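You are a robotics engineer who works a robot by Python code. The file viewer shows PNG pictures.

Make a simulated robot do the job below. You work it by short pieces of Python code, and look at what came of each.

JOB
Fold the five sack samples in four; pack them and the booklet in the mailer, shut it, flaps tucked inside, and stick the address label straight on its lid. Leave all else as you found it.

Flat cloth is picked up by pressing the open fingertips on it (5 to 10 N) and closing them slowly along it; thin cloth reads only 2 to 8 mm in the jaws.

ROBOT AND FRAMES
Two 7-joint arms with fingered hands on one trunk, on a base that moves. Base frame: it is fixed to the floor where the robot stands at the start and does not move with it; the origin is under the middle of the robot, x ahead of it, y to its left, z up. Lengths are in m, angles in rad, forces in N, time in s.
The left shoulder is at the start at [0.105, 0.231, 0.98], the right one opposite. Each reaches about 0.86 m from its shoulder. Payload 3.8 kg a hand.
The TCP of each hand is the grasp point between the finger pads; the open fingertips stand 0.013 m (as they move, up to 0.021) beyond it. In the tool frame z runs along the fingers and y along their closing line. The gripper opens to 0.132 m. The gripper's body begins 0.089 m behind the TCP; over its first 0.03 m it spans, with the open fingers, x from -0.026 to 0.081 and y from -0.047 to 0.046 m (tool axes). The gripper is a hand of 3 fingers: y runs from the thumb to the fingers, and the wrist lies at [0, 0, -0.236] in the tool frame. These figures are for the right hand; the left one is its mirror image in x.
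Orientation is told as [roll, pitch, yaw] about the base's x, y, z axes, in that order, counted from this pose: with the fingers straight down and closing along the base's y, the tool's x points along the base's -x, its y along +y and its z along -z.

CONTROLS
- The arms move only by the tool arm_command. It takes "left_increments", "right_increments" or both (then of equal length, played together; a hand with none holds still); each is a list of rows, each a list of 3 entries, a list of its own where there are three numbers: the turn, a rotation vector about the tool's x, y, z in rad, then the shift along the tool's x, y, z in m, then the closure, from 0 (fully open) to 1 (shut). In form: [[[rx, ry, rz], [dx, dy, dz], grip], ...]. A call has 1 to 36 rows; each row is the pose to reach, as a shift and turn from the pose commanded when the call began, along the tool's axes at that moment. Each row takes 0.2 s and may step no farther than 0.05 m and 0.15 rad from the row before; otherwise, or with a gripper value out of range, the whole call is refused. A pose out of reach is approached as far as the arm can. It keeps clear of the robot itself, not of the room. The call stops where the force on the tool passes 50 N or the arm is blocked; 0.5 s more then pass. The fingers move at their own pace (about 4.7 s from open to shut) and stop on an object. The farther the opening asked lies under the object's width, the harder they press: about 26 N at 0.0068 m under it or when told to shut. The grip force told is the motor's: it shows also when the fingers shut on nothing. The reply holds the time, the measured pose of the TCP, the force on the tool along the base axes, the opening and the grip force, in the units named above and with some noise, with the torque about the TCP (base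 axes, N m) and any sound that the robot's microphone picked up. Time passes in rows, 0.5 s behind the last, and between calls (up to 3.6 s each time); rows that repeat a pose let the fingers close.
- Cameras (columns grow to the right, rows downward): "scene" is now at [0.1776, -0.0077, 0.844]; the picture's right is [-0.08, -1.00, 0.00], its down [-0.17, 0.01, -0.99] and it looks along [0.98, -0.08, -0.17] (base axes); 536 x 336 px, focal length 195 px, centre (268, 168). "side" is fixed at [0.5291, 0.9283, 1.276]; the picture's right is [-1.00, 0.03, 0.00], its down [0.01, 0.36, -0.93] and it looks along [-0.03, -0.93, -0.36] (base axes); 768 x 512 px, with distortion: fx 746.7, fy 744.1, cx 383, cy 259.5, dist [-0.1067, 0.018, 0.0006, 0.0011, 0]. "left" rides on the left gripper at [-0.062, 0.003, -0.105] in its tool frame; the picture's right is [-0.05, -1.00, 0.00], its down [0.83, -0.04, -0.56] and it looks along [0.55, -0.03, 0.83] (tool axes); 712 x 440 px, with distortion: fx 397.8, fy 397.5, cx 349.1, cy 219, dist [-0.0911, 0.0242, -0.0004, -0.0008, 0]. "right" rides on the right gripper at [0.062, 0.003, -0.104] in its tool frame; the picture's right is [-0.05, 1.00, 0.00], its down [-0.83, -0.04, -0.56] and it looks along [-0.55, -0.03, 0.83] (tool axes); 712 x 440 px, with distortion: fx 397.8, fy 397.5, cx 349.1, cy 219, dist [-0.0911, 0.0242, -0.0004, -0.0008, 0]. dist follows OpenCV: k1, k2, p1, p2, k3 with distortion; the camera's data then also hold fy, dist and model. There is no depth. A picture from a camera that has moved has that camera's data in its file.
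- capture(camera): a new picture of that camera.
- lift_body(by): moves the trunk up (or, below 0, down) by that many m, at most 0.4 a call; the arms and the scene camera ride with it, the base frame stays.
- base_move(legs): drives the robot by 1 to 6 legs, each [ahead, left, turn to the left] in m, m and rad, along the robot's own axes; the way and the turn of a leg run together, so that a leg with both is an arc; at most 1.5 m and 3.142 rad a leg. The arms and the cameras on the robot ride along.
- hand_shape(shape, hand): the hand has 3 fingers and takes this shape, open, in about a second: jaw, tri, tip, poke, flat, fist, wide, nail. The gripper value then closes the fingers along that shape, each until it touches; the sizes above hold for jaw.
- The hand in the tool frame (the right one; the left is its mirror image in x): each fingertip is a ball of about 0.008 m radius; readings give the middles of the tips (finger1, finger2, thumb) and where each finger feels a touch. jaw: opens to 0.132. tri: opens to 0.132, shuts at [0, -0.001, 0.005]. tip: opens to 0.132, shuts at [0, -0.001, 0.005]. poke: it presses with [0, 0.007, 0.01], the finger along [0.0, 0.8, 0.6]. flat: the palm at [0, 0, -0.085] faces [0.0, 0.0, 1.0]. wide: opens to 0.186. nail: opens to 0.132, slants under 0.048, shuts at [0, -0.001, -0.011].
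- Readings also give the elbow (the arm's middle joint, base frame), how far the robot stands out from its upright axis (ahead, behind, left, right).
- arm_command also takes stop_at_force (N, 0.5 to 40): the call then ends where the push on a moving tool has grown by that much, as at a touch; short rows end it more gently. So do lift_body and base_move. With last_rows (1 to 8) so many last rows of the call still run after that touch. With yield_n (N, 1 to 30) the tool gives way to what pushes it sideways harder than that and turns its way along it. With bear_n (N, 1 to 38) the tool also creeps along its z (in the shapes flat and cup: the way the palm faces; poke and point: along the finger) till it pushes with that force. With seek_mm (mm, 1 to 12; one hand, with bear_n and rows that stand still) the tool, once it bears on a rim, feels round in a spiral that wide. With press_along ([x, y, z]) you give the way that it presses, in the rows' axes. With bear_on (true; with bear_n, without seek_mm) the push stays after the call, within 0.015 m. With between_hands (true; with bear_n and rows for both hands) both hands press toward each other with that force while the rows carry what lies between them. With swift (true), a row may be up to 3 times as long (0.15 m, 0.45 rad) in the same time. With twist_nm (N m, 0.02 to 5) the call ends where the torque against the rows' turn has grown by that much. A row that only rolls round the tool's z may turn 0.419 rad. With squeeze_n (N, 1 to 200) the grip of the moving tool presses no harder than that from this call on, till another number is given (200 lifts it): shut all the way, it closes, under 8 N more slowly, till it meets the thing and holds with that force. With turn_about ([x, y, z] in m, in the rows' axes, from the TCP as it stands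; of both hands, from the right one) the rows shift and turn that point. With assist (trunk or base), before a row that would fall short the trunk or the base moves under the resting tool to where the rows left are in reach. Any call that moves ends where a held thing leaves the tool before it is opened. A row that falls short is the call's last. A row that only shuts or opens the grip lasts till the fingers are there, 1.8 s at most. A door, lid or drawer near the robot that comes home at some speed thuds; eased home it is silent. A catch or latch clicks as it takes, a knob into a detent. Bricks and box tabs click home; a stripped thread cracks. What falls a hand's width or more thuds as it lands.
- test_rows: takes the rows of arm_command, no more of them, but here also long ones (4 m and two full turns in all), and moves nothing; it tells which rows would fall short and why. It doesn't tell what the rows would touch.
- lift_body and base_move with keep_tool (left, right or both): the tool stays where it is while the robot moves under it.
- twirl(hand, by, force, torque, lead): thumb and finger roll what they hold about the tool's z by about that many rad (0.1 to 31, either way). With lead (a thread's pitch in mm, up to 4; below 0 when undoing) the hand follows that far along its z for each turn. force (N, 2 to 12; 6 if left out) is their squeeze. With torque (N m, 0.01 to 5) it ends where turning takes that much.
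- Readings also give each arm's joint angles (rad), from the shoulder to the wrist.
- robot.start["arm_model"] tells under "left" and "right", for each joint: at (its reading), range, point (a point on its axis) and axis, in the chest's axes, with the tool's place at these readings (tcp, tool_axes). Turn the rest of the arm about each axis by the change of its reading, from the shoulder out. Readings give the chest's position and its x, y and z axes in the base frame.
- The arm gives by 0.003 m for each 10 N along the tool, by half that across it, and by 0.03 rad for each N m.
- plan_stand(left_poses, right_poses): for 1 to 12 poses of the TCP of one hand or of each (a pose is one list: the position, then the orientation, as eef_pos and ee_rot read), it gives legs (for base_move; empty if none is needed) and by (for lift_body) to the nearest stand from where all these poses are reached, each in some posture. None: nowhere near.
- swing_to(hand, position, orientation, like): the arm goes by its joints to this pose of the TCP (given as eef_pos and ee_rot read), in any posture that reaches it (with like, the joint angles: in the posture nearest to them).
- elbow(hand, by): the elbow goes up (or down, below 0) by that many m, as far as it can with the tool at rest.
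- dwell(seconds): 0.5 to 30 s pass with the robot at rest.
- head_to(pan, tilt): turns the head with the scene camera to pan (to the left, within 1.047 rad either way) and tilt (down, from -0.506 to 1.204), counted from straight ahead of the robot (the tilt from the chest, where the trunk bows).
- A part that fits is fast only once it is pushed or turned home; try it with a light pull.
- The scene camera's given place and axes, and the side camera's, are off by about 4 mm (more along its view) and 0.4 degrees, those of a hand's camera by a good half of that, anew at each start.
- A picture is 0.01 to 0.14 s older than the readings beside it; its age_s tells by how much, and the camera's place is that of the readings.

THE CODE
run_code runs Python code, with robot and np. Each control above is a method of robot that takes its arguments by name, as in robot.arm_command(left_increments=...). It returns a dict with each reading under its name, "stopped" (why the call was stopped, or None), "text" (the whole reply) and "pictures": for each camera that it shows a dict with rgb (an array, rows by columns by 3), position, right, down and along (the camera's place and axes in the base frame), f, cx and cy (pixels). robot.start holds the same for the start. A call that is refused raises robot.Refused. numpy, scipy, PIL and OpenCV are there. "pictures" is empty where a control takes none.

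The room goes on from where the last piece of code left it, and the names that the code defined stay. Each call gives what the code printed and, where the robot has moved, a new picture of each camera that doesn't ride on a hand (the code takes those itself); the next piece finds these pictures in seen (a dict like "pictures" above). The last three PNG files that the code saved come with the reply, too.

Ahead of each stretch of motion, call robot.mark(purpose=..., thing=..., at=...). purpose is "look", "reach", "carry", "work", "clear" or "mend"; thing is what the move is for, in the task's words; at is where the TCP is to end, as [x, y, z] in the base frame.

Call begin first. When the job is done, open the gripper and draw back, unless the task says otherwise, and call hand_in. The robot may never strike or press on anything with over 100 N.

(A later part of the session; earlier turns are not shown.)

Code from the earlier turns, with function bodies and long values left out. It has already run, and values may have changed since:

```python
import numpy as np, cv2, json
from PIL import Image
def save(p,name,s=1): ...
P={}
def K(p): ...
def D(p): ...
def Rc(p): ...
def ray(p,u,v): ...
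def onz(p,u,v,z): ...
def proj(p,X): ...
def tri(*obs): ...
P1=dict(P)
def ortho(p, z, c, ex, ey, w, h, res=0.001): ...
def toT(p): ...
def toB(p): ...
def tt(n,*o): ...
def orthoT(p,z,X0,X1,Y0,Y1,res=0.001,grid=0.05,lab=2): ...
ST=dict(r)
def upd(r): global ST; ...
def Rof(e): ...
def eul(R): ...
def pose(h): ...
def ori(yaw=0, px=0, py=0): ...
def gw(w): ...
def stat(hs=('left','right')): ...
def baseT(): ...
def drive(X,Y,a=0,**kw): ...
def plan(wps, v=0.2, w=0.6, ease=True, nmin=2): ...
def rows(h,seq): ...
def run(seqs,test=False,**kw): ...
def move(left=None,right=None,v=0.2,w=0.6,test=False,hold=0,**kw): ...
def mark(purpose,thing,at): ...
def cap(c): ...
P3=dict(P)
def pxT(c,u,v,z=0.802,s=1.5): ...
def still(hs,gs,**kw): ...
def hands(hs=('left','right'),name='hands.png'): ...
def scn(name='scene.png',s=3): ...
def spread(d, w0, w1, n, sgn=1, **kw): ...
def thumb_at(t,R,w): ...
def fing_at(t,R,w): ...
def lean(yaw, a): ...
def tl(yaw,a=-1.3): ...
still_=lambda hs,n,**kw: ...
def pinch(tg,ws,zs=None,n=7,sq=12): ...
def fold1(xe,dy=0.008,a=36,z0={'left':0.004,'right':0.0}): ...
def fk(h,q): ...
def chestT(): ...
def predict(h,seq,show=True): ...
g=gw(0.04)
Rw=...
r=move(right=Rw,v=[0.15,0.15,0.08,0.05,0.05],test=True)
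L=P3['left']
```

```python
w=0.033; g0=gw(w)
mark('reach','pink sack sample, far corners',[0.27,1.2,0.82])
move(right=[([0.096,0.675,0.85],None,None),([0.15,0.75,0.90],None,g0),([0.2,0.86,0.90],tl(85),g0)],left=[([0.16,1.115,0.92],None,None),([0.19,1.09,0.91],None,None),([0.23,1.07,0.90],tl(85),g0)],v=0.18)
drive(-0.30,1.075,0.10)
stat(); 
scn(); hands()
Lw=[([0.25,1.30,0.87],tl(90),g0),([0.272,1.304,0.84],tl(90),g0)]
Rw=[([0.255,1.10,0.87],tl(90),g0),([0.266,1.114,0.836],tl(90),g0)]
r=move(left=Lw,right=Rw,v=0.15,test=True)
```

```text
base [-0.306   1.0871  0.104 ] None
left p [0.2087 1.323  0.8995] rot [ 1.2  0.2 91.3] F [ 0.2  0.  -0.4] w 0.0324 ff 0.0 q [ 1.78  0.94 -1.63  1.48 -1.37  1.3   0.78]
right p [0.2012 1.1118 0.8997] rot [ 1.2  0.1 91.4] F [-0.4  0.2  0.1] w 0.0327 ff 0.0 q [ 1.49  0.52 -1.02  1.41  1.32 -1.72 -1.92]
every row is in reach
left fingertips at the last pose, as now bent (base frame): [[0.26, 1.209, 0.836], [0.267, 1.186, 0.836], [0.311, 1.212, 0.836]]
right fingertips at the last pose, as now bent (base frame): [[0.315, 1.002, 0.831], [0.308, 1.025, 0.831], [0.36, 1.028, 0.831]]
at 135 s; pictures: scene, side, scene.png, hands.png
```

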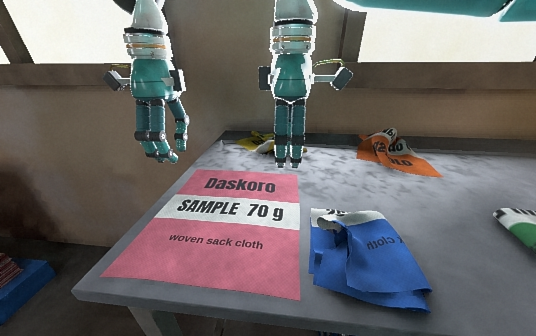

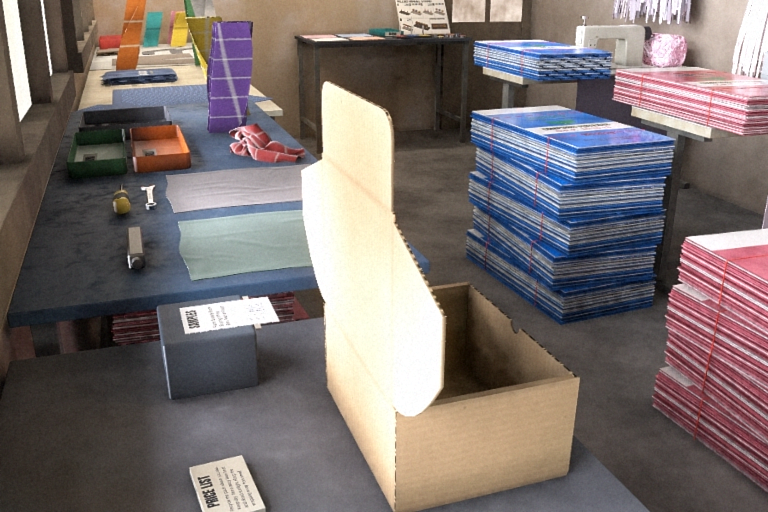

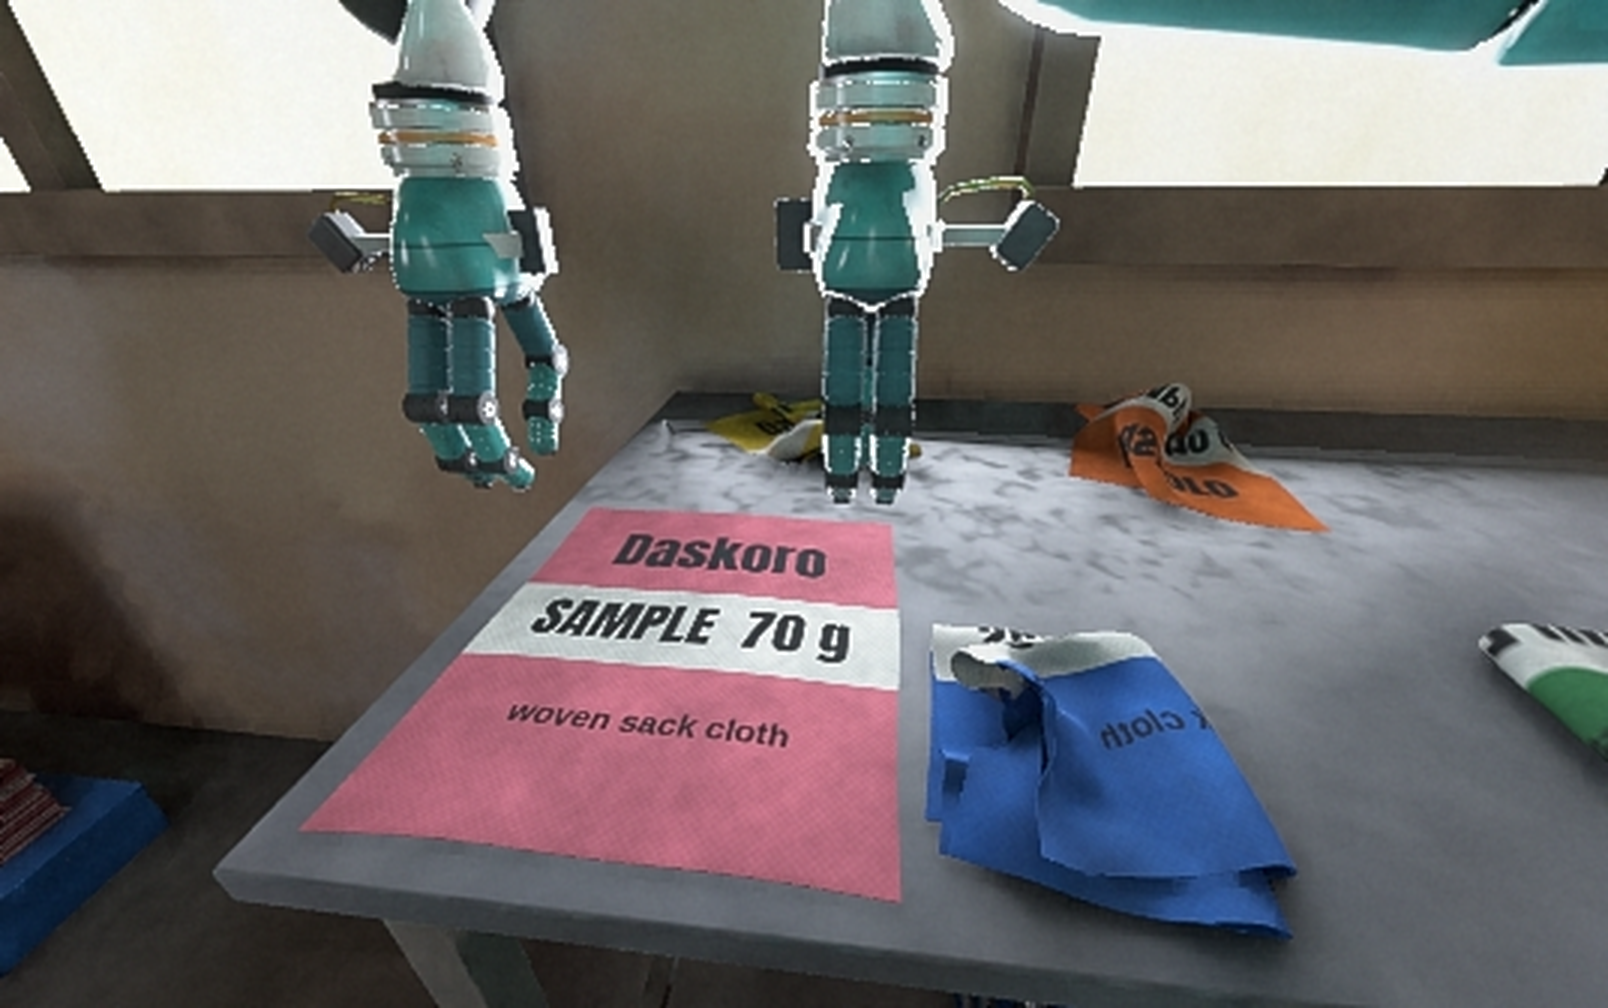

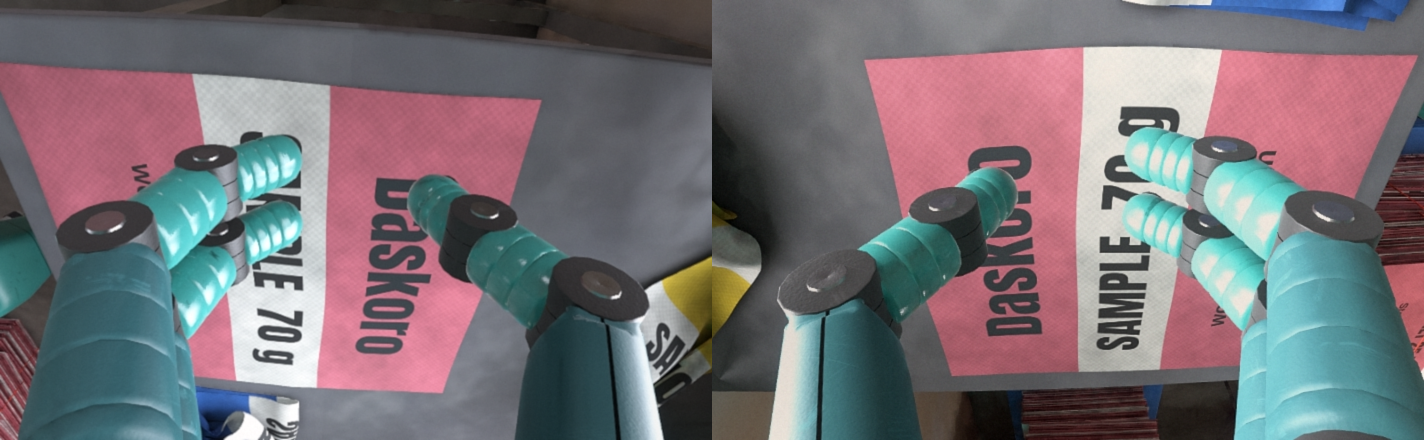

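```python
cl=pxT('left',541,100,0.807,1); el=pxT('left',527,150,0.807,1); cr=pxT('right',864-712,60,0.803,1); er=pxT('right',880-712,115,0.803,1); print(cl,el,cr,er)
tl_=np.array([el[0]-0.007-0.0255,cl[1]-0.034]); tr_=np.array([er[0]-0.007-0.0255,cr[1]+0.034])
move(left=[([tl_[0]-0.01,tl_[1],0.865],tl(90),g0),([tl_[0],tl_[1],0.836],tl(90),g0)],right=[([tr_[0]-0.01,tr_[1],0.862],tl(90),g0),([tr_[0],tr_[1],0.832],tl(90),g0)],v=0.12)
hands(name='h0.png')
mark('work','pink sack sample, pinch',[0.265,1.205,0.82])
pinch({'left':(tl_,tl(90)),'right':(tr_,tl(90))},{'left':w,'right':w},n=7,sq=16)
hands(); scn()
```

```text
[0.3027 1.3342 0.807 ] [0.304  1.3068 0.807 ] [0.2948 1.0866 0.803 ] [0.294  1.1146 0.803 ]
left p [0.2719 1.3007 0.8212] rot [ 0.7  0.  90.1] F [1.1 1.2 8.9] w 0.0327 ff 0.1 q [ 1.66  0.65 -1.62  1.   -1.38  1.24  0.56]
right p [0.2622 1.1208 0.8154] rot [ 0.7 -0.2 89.9] F [ 0.  -2.  11.1] w 0.0348 ff 0.1 q [ 1.47  0.34 -1.07  0.94  1.23 -1.53 -2.18]
  > left_touch: [-, -, [0.0025, -0.0289, 0.0139]]
  > left joints allow a turn about the tool's z of: [3.491, -2.443]
  > right joints allow a turn about the tool's z of: [5.411, -0.698]
STOPPED: stopped in row 2 (right hand): the held thing left the tool; the commanded pose is now the measured one
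left p [0.2717 1.3004 0.8191] rot [ 1.1  0.  90.1] F [0.1 0.1 2.7] w 0.0132 ff 6.6 q [ 1.66  0.64 -1.62  0.99 -1.38  1.25  0.56]
right p [0.2625 1.1216 0.8157] rot [ 0.9 -0.2 89.9] F [ 0.2 -0.1  4.6] w 0.0261 ff 0.1 q [ 1.47  0.34 -1.07  0.94  1.23 -1.53 -2.18]
  > left joints allow a turn about the tool's z of: [3.491, -2.443]
  > right joints allow a turn about the tool's z of: [5.411, -0.698]
  > stopped in row 2 (right hand): the held thing left the tool; the commanded pose is now the measured one
[[-0.0122, 0.0098, 0.0035], [0.0124, 0.0103, 0.0023], [0.0002, -0.0103, 0.0015]]
[[0.0121, 0.0207, 0.0048], [-0.0122, 0.02, 0.0052], [-0.0002, -0.0213, 0.0038]]
at 141 s; pictures: scene, side, h0.png, hands.png, scene.png
```

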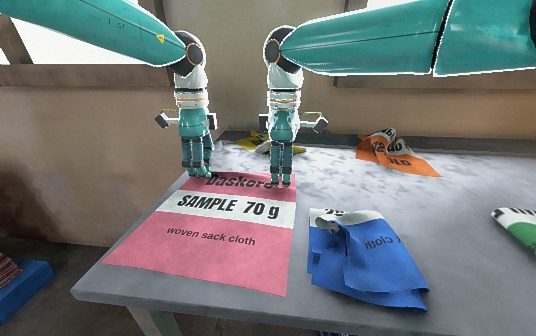

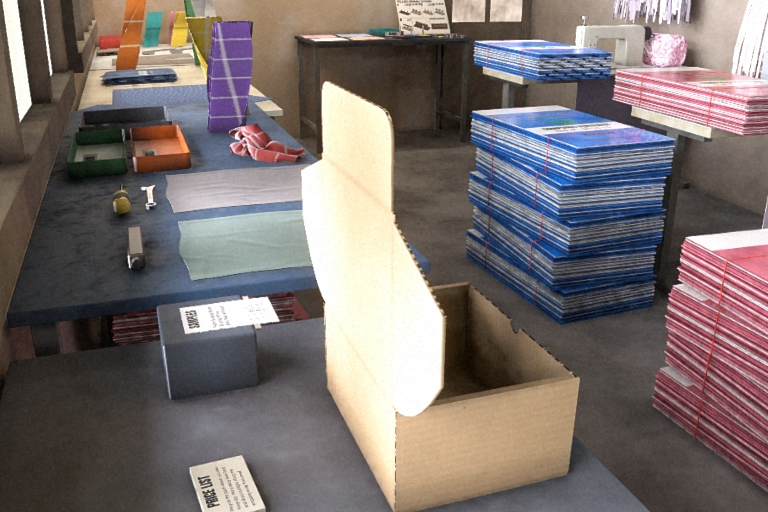

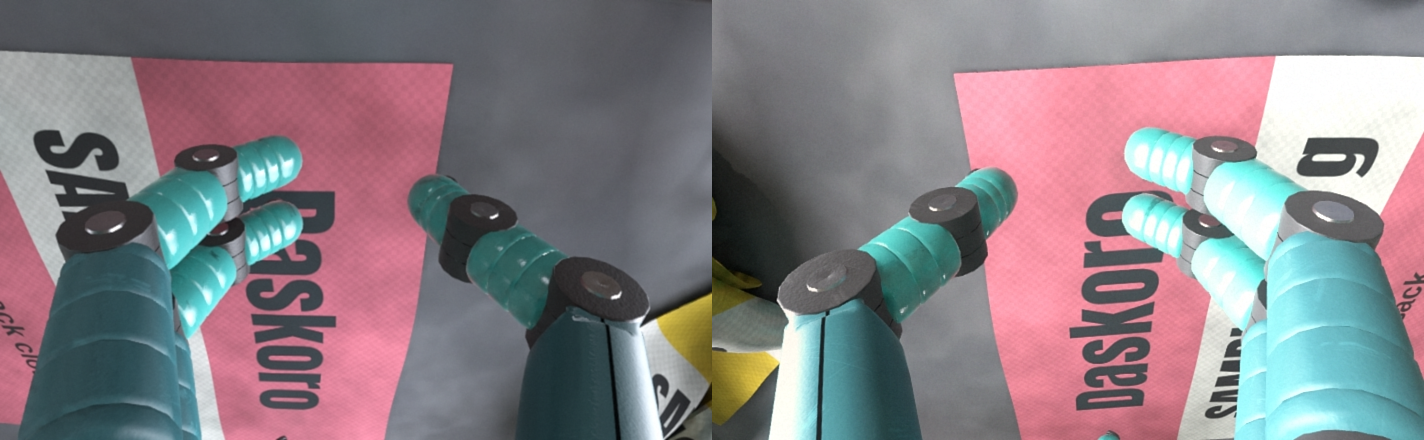

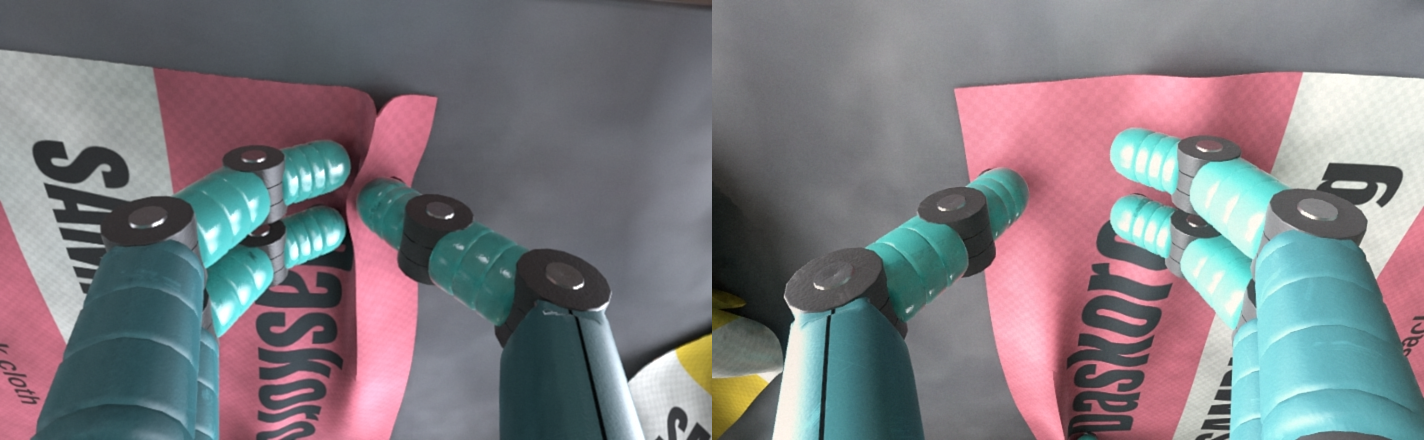

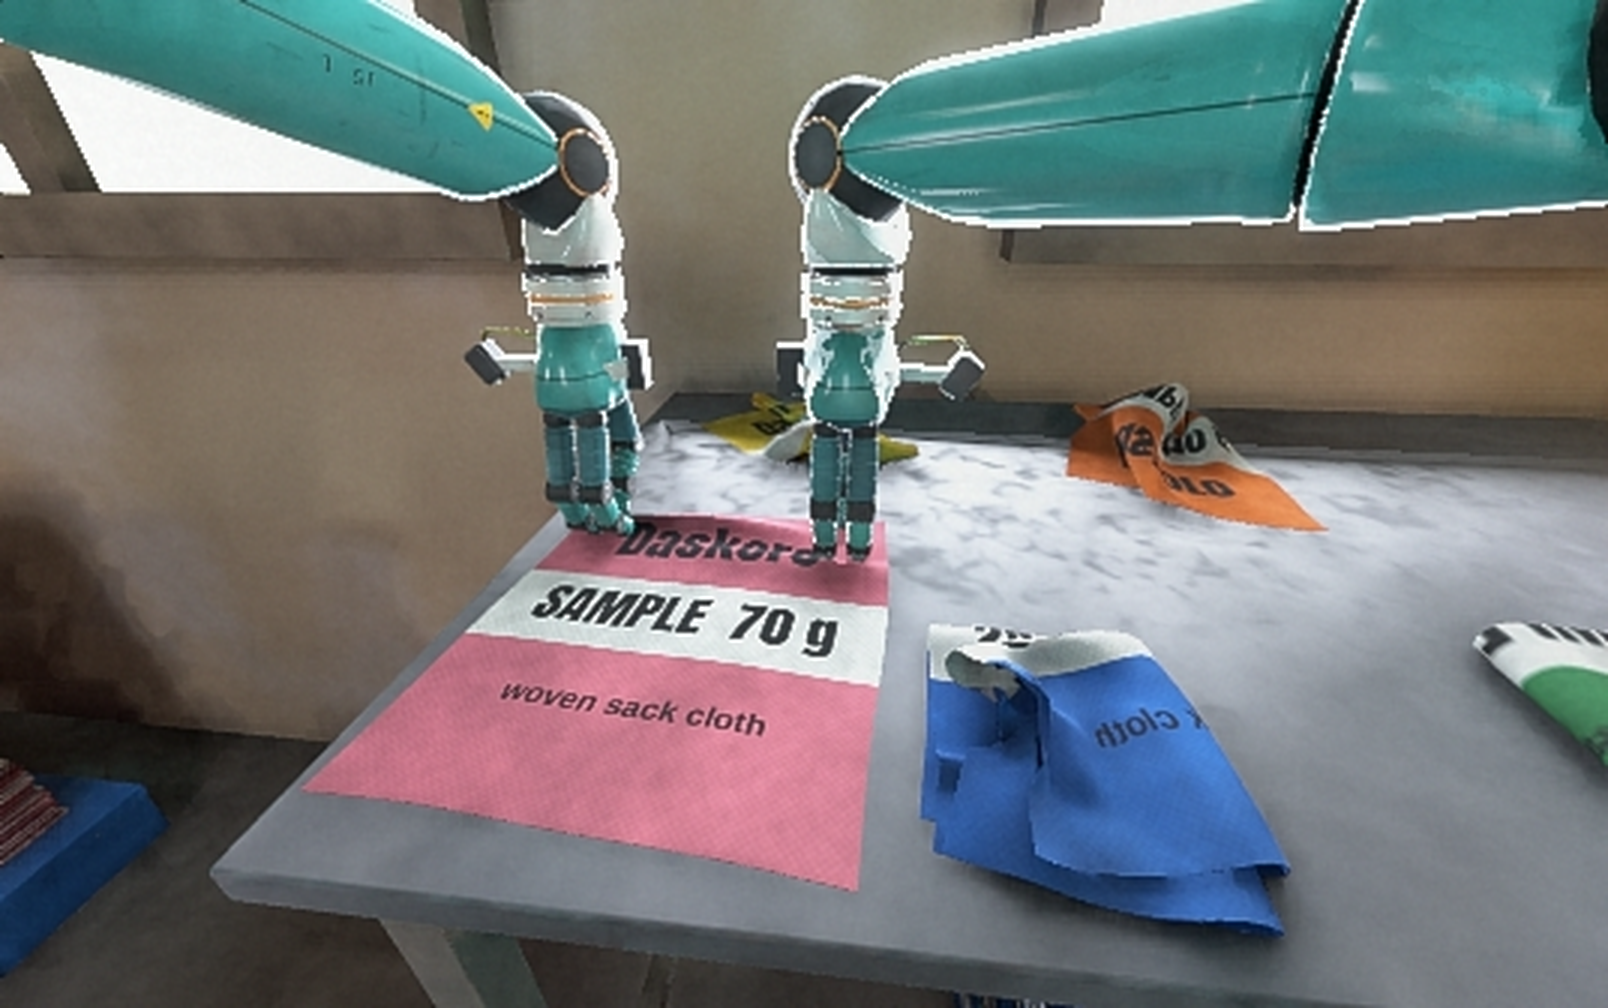

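```python
def shut(hs,n=7,sq=16):
    for i in range(3):
        r=run({h:[(*pose(h),1.0)]*4 for h in hs},bear_n=n,squeeze_n=sq)
        if not r['stopped']: break
    stat(hs)
    for h in hs: print(ST[h+'_fingertips'])
shut(['left','right'])
hands(); scn()
```

```text
left p [0.272  1.3005 0.8189] rot [ 1.1  0.1 90.1] F [-0.6  0.6  6.4] w 0.0063 ff 16.4 q [ 1.66  0.64 -1.62  0.99 -1.38  1.25  0.56]
right p [0.2629 1.1216 0.8159] rot [ 0.6 -0.2 89.9] F [ 0.9 -0.5  6.9] w 0.0258 ff 0.1 q [ 1.47  0.34 -1.07  0.94  1.22 -1.53 -2.18]
  > left joints allow a turn about the tool's z of: [3.491, -2.443]
  > right joints allow a turn about the tool's z of: [5.411, -0.698]
[[-0.0119, 0.0062, 0.0043], [0.0124, 0.0061, 0.0026], [0.0, -0.0059, 0.0012]]
[[0.0121, 0.0207, 0.0048], [-0.0122, 0.02, 0.0052], [0.0004, -0.0212, 0.0043]]
at 147 s; pictures: scene, side, hands.png, scene.png
```

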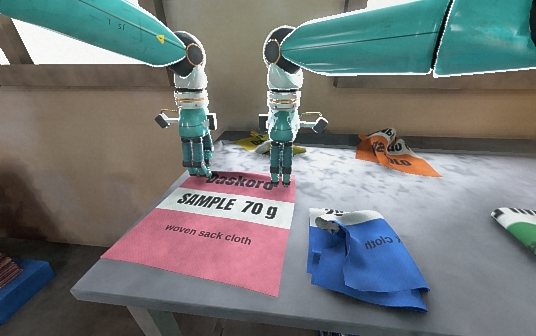

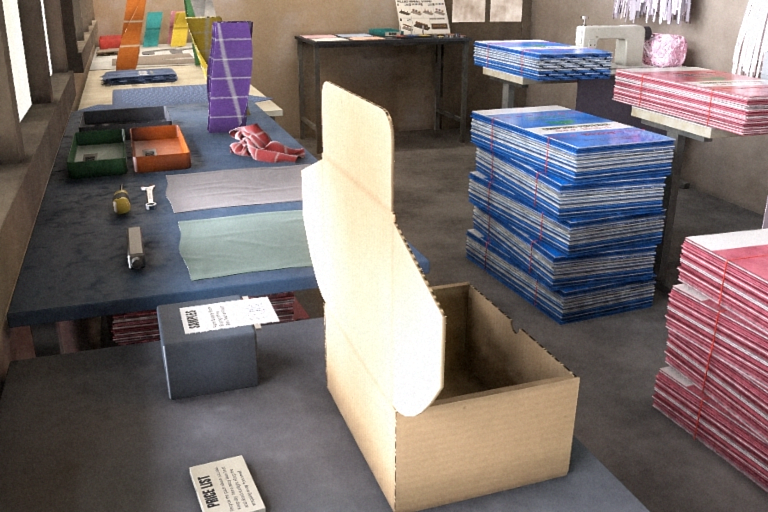

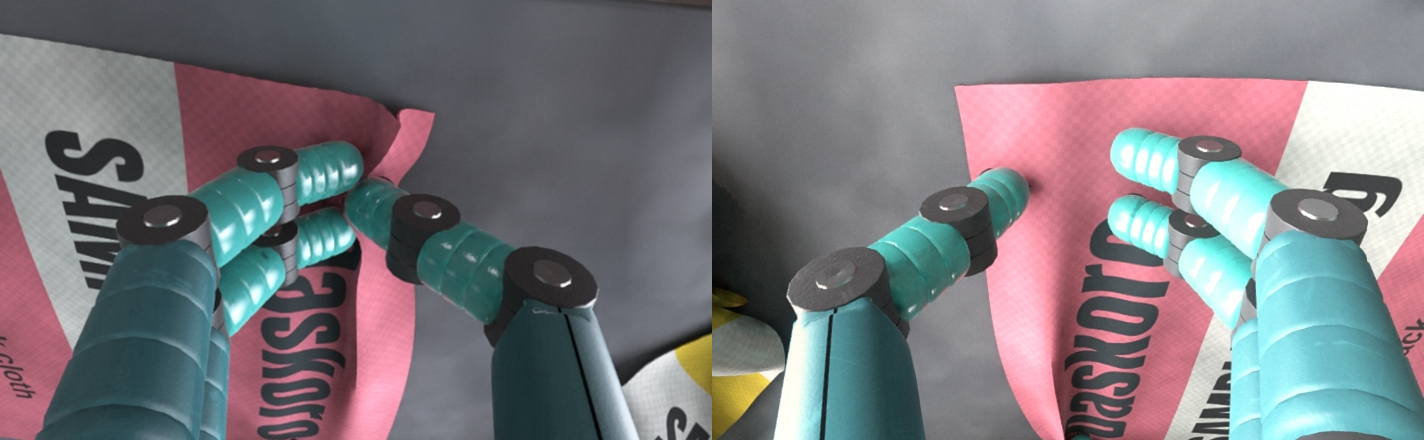

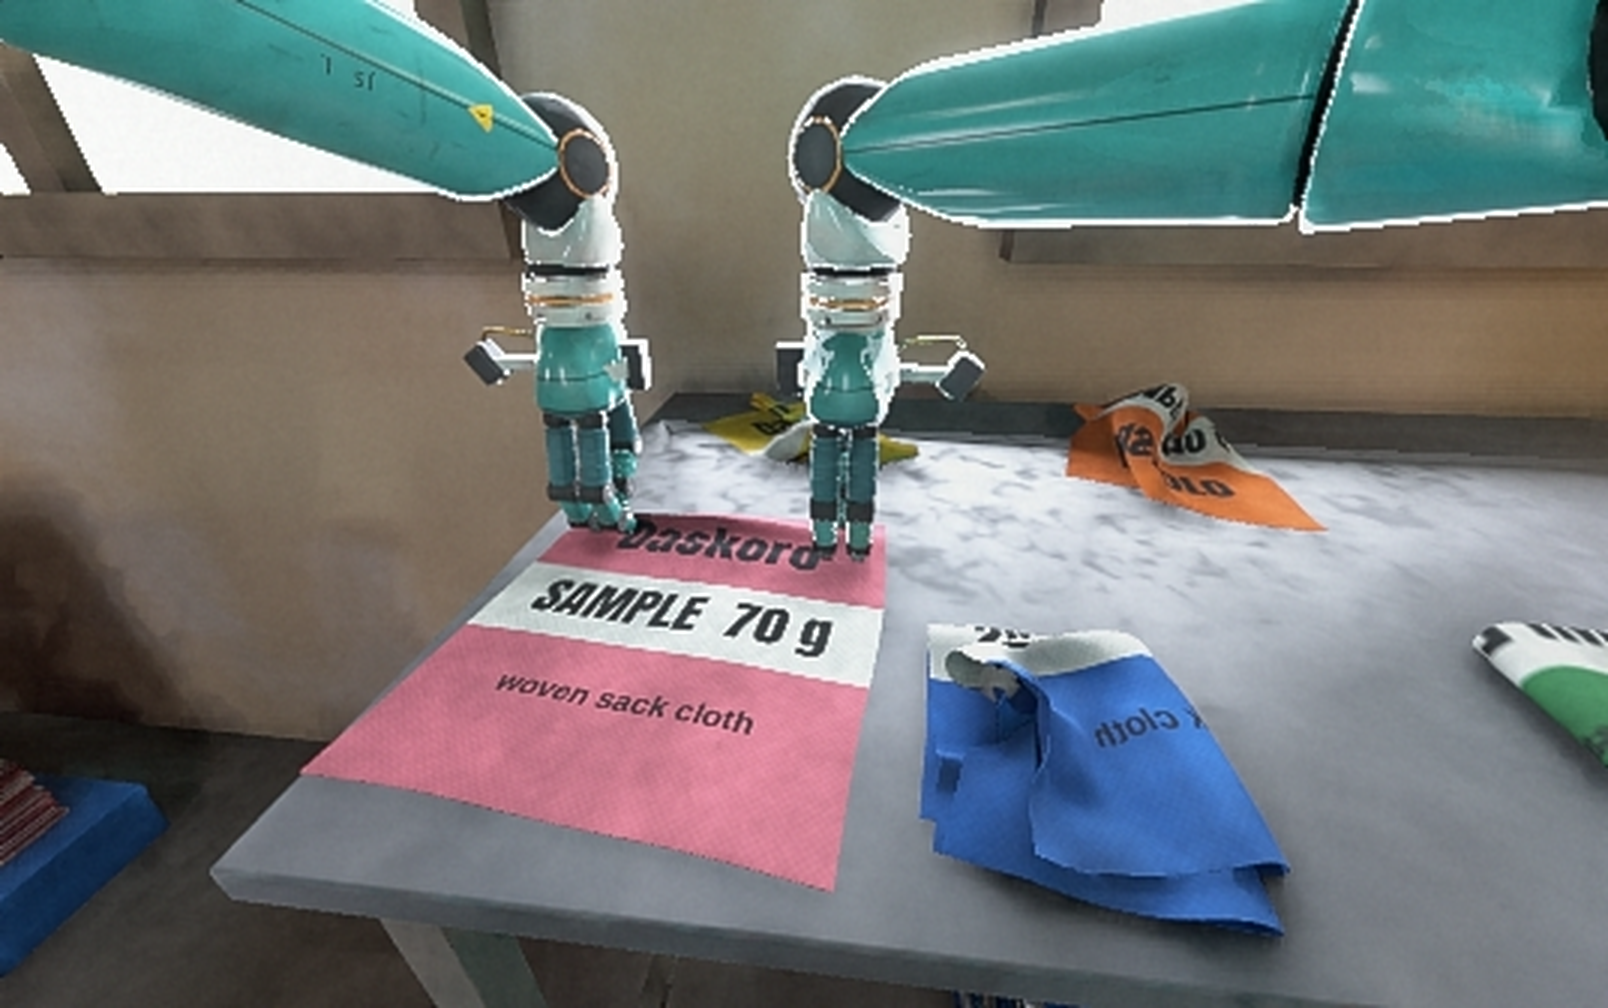

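```python
p,R=pose('right')
r=run({'right':[(p,R,gw(0.030))]*2}); stat(['right'])
p,R=pose('right')
r=run({'right':[(p,R,g) for g in list(np.linspace(gw(0.03),1,7)[1:])+[1,1]]},bear_n=7,squeeze_n=16); stat(['right']); print(ST['right_fingertips'])
hands(); scn()
```

```text
right p [0.2634 1.121  0.816 ] rot [ 0.9 -0.2 89.9] F [0.  0.5 1.5] w 0.0312 ff 0.0 q [ 1.48  0.34 -1.07  0.93  1.23 -1.53 -2.18]
  > right joints allow a turn about the tool's z of: [5.411, -0.698]
right p [0.2641 1.1208 0.8133] rot [ 0.9 -0.2 89.9] F [ 0.2 -0.9  8.3] w 0.0066 ff 16.1 q [ 1.47  0.33 -1.07  0.92  1.22 -1.52 -2.19]
  > right joints allow a turn about the tool's z of: [5.411, -0.698]
[[0.0127, 0.0073, 0.0032], [-0.0114, 0.0062, 0.0033], [-0.0001, -0.0058, 0.0011]]
at 152 s; pictures: scene, side, hands.png, scene.png
```

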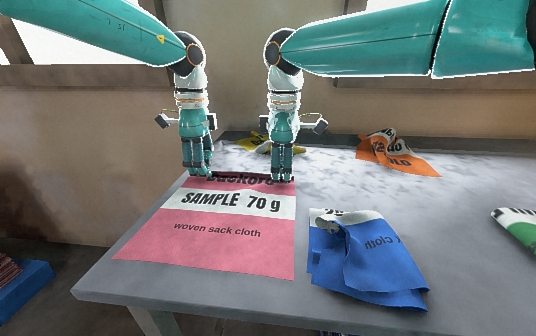

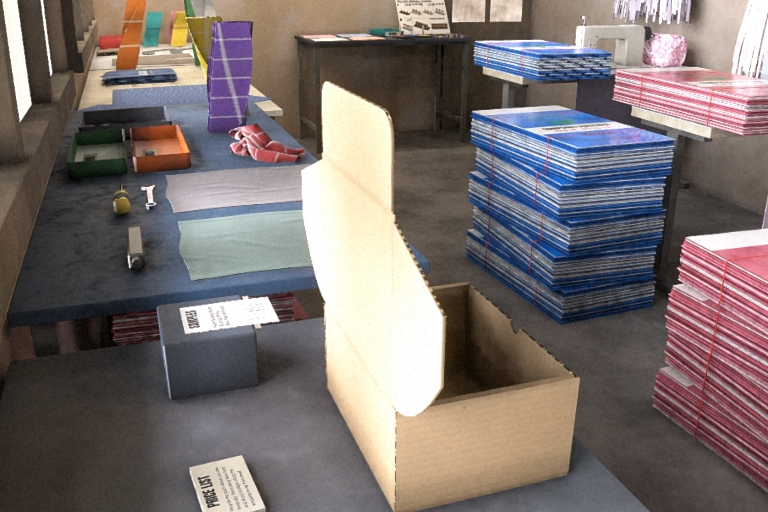

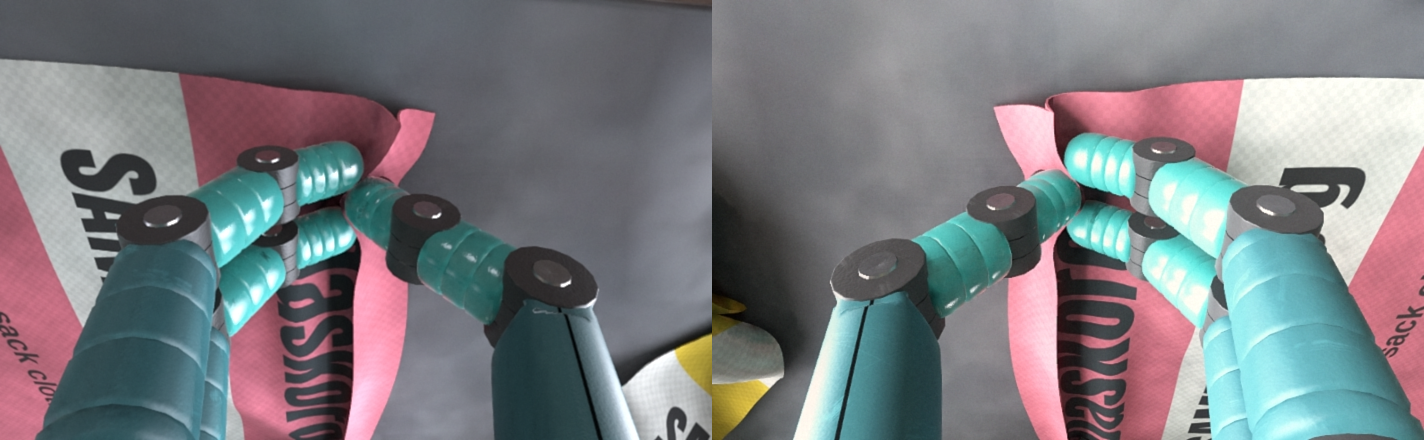

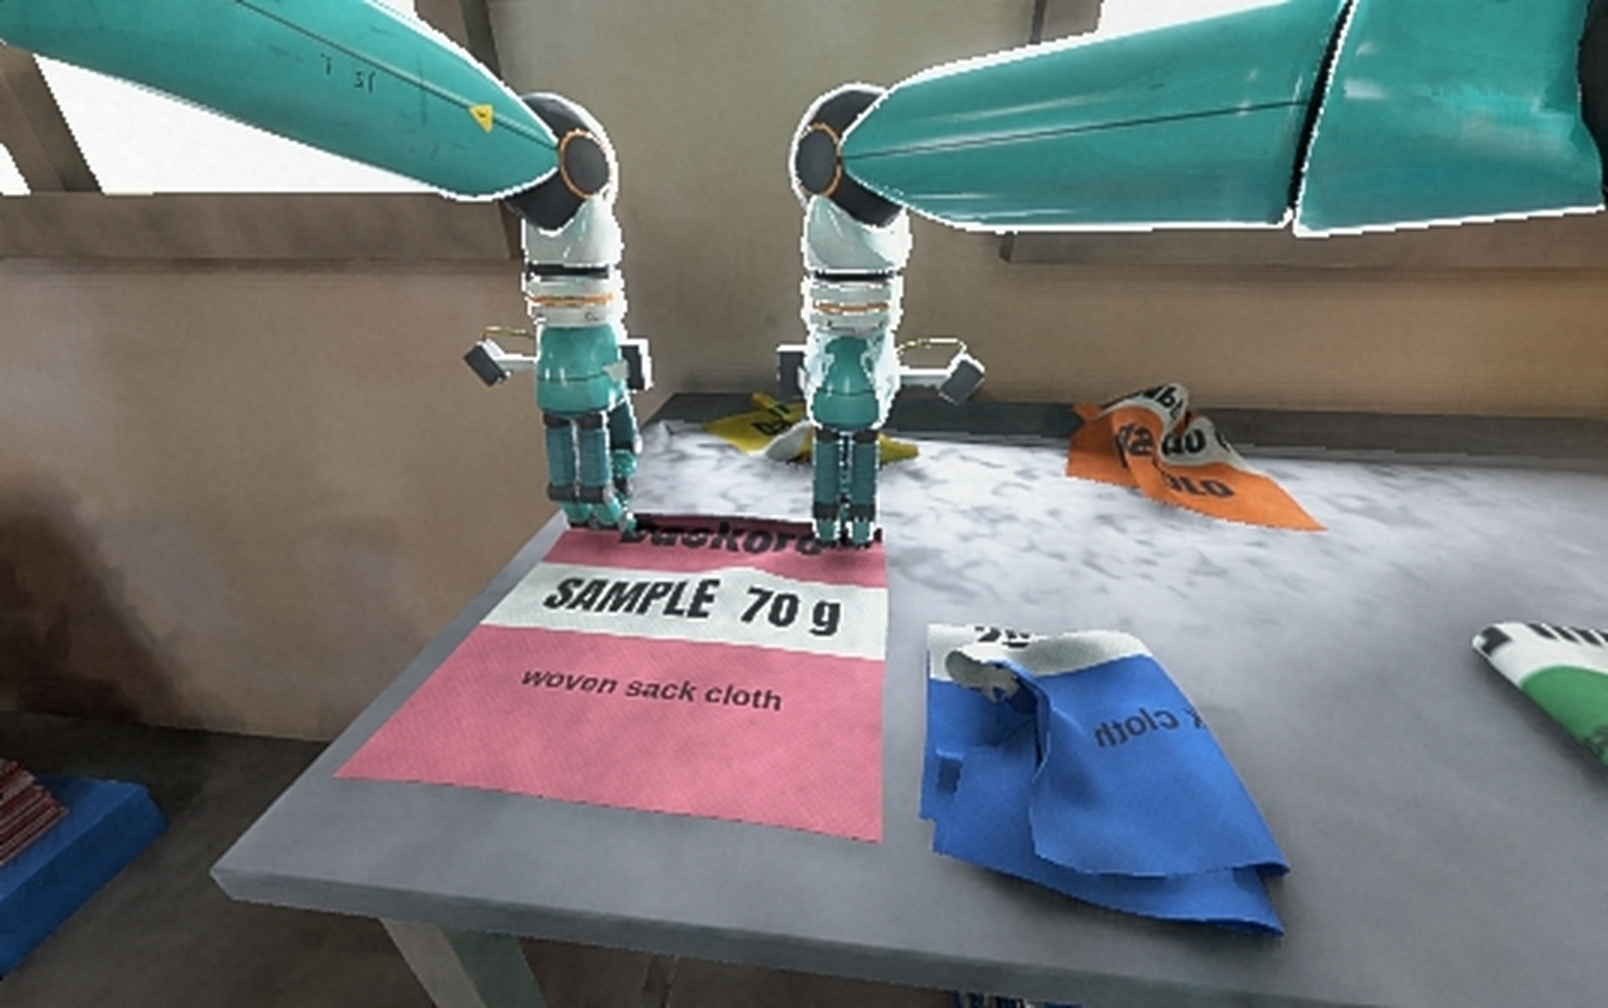

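```python
nl=pxT('scene',331,778,0.803,3); nr=pxT('scene',882,842,0.803,3); print(nl,nr)
wp=fold1({'left':nl[0]+0.045+0.006,'right':nr[0]+0.045+0.002},dy=-0.009,a=30)
sq=plan(wp,0.1)
for h in sq: predict(h,sq[h][-4:])
r=move(**wp,v=0.1,test=True)
if 'every row is in reach' in r['text']:
    mark('work','pink sack sample, first fold',[0.089,1.2,0.85])
    move(**wp,v=0.1)
    stat(); hands(); scn()
```

```text
[0.0401 1.3347 0.803 ] [0.0379 1.0884 0.803 ]
[ 1.86  1.15 -1.84  2.26 -2.15  1.04  1.61] elb [-0.058  1.542  1.246] wr [0.025 1.292 1.104] 0.0
[ 1.72  1.12 -1.88  2.38 -2.49  1.14  1.84] elb [-0.055  1.548  1.209] wr [-0.027  1.292  1.057] 0.0
[ 1.72  1.12 -1.88  2.38 -2.49  1.14  1.84] elb [-0.055  1.548  1.209] wr [-0.027  1.292  1.057] 0.0
[ 1.47  0.57 -1.26  2.06  0.9  -1.74 -1.32] elb [0.078 0.82  1.093] wr [0.018 1.113 1.1  ] 0.0
[ 1.41  0.51 -1.39  2.14  0.71 -1.79 -1.18] elb [0.07  0.832 1.064] wr [-0.033  1.112  1.053] 0.0
[ 1.41  0.51 -1.39  2.14  0.71 -1.79 -1.18] elb [0.07  0.832 1.064] wr [-0.033  1.112  1.053] 0.0
every row is in reach
left fingertips at the last pose, as now bent (base frame): [[0.11, 1.151, 0.843], [0.117, 1.128, 0.843], [0.122, 1.142, 0.85]]
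right fingertips at the last pose, as now bent (base frame): [[0.161, 0.954, 0.84], [0.155, 0.978, 0.84], [0.168, 0.969, 0.848]]
left p [0.0908 1.2911 0.8484] rot [-29.8  -0.1  89.9] F [ 1.2  1.3 -0.8] w 0.0018 ff 15.9 q [ 1.62  1.14 -1.77  2.38 -2.48  1.19  1.78]
right p [0.0843 1.1116 0.8449] rot [-29.7  -0.2  90. ] F [-0.   0.3  0.2] w 0.0015 ff 15.9 q [ 1.38  0.51 -1.38  2.14  0.7  -1.8  -1.19]
  > left joints allow a turn about the tool's z of: [5.411, -2.269]
  > right joints allow a turn about the tool's z of: [4.538, -3.316]
at 156 s; pictures: scene, side, hands.png, scene.png
```

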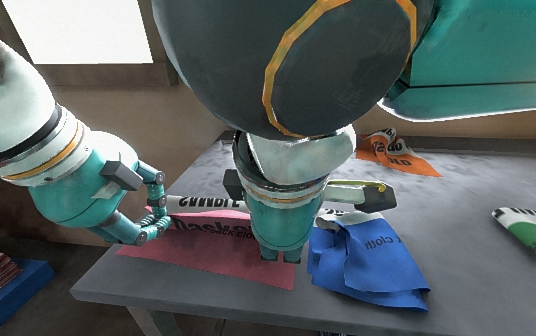

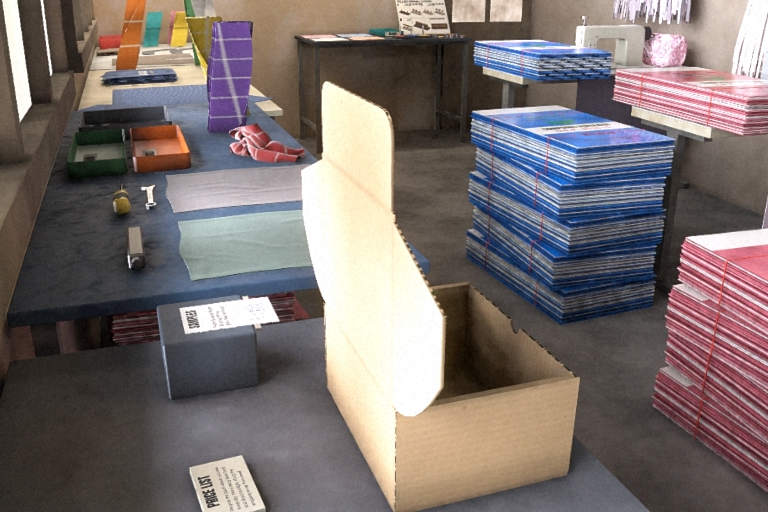

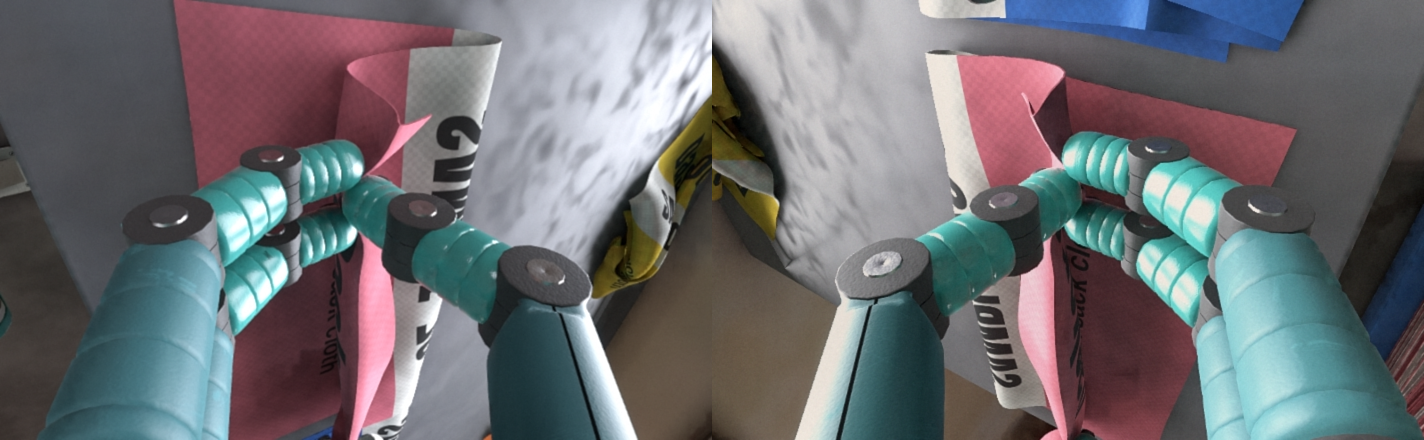

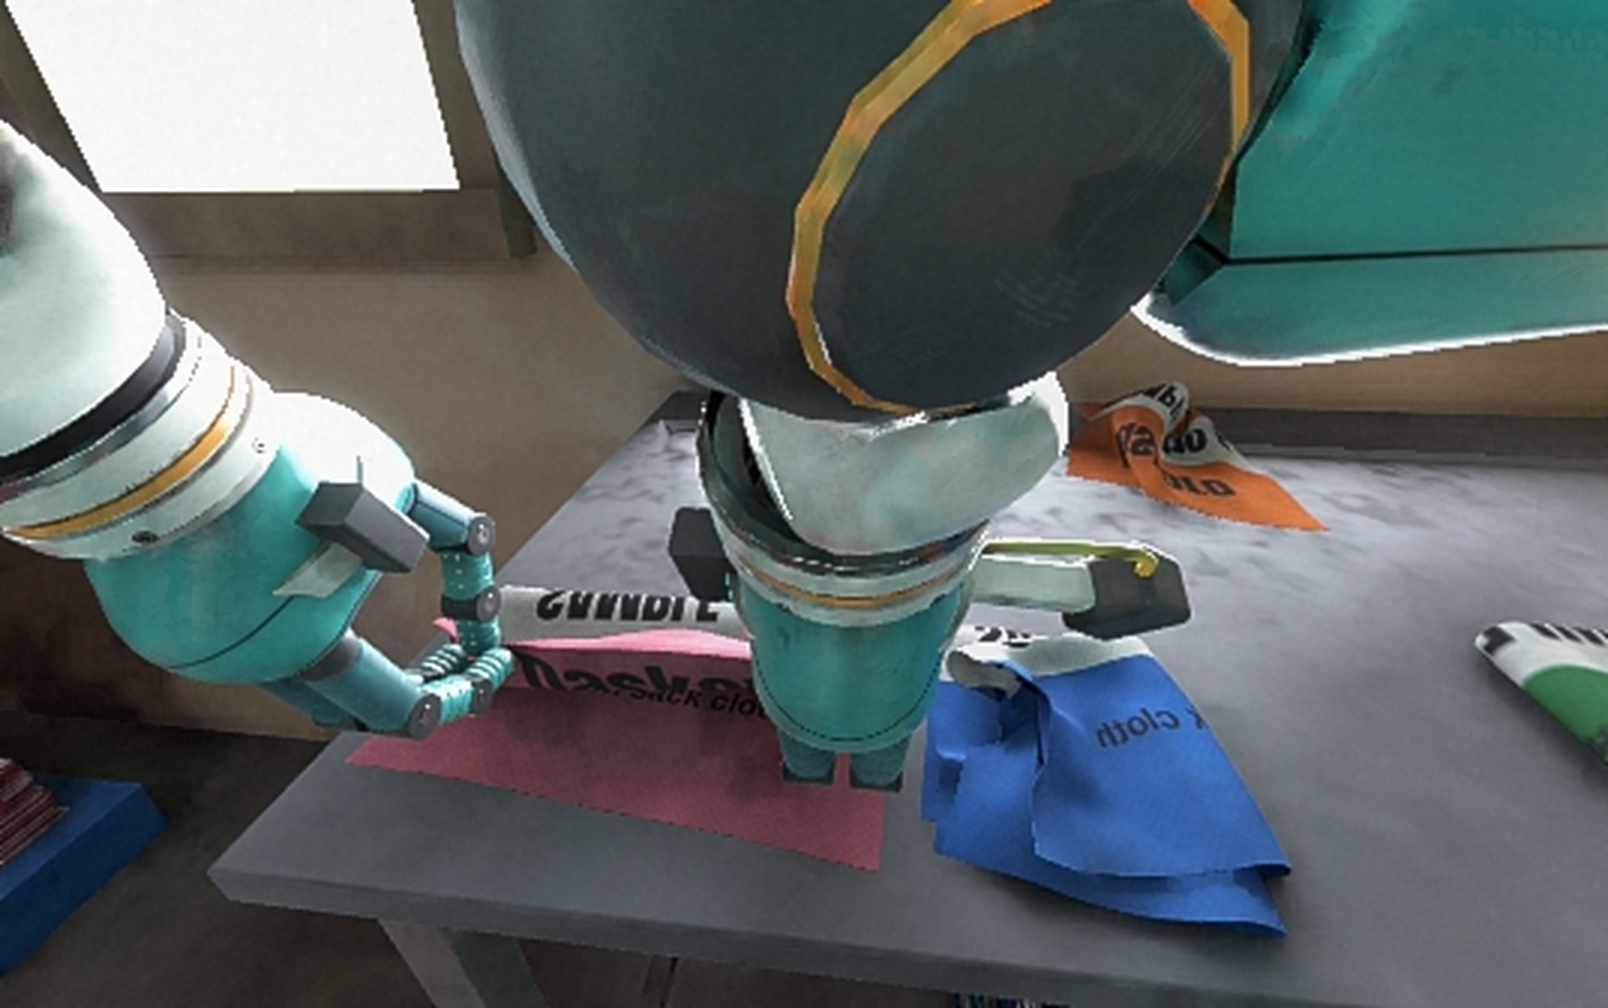

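```python
print('L near',pxT('left',174,-2,0.807,1),'band',pxT('left',452,30,0.807,1),'fold',pxT('left',502,40,0.813,1),'topband',pxT('left',410,48,0.818,1))
print('R near',pxT('right',1297-712,130,0.803,1),'band',pxT('right',975-712,52,0.803,1),'fold',pxT('right',927-712,52,0.809,1),'topband',pxT('right',958-712,56,0.813,1))
print(pxT('scene',346,764,0.803,3),pxT('scene',880,871,0.803,3))
```

```text
L near [0.0551 1.343  0.807 ] band [0.1609 1.3316 0.807 ] fold [0.1856 1.3283 0.813 ] topband [0.1314 1.3275 0.818 ]
R near [0.0249 1.0958 0.803 ] band [0.1474 1.0801 0.803 ] fold [0.1691 1.0796 0.809 ] topband [0.1476 1.0796 0.813 ]
[0.0477 1.3331 0.803 ] [0.0266 1.0895 0.803 ]
at 156 s; pictures: none, as the robot has not moved
```

```python
pl,Rl=pose('left'); pr,Rr_=pose('right')
Ra=lean(88,24)
move(left=[(pl+[0.002,0.005,-0.002],Ra,1)],right=[(pr+[-0.017,0.005,-0.003],Ra,1)],v=0.04,w=0.3)
g=gw(0.035)
pl,Rl=pose('left'); pr,Rr_=pose('right')
mark('clear','pink sack sample',[0.04,1.2,0.9])
seq={h:[(p,R,g)]*3+[(p+np.array([-0.006,0,0])*k,lean(88,24-3*k),g) for k in range(1,6)] for h,(p,R) in (('left',(pl,Rl)),('right',(pr,Rr_)))}
r=run(seq,test=True)
if 'every row is in reach' in r['text']:
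    run(seq); stat(); hands(); scn()
```

```text
every row is in reach
left fingertips at the last pose, as now bent (base frame): [[0.08, 1.148, 0.842], [0.087, 1.124, 0.842], [0.094, 1.139, 0.845]]
right fingertips at the last pose, as now bent (base frame): [[0.114, 0.945, 0.838], [0.108, 0.969, 0.838], [0.121, 0.96, 0.841]]
left p [0.063  1.2957 0.8463] rot [-8.7 -0.2 87.7] F [ 0.6  0.3 -0.6] w 0.0351 ff 0.0 q [ 1.74  1.14 -1.77  2.23 -1.89  1.09  1.4 ]
right p [0.0368 1.1166 0.8426] rot [-9.   0.1 88.1] F [-0.2  0.1  0.2] w 0.0351 ff 0.1 q [ 1.38  0.52 -1.26  2.08  1.09 -1.71 -1.22]
  > left joints allow a turn about the tool's z of: [4.712, -1.571]
  > right joints allow a turn about the tool's z of: [4.363, -1.92]
at 165 s; pictures: scene, side, hands.png, scene.png
```

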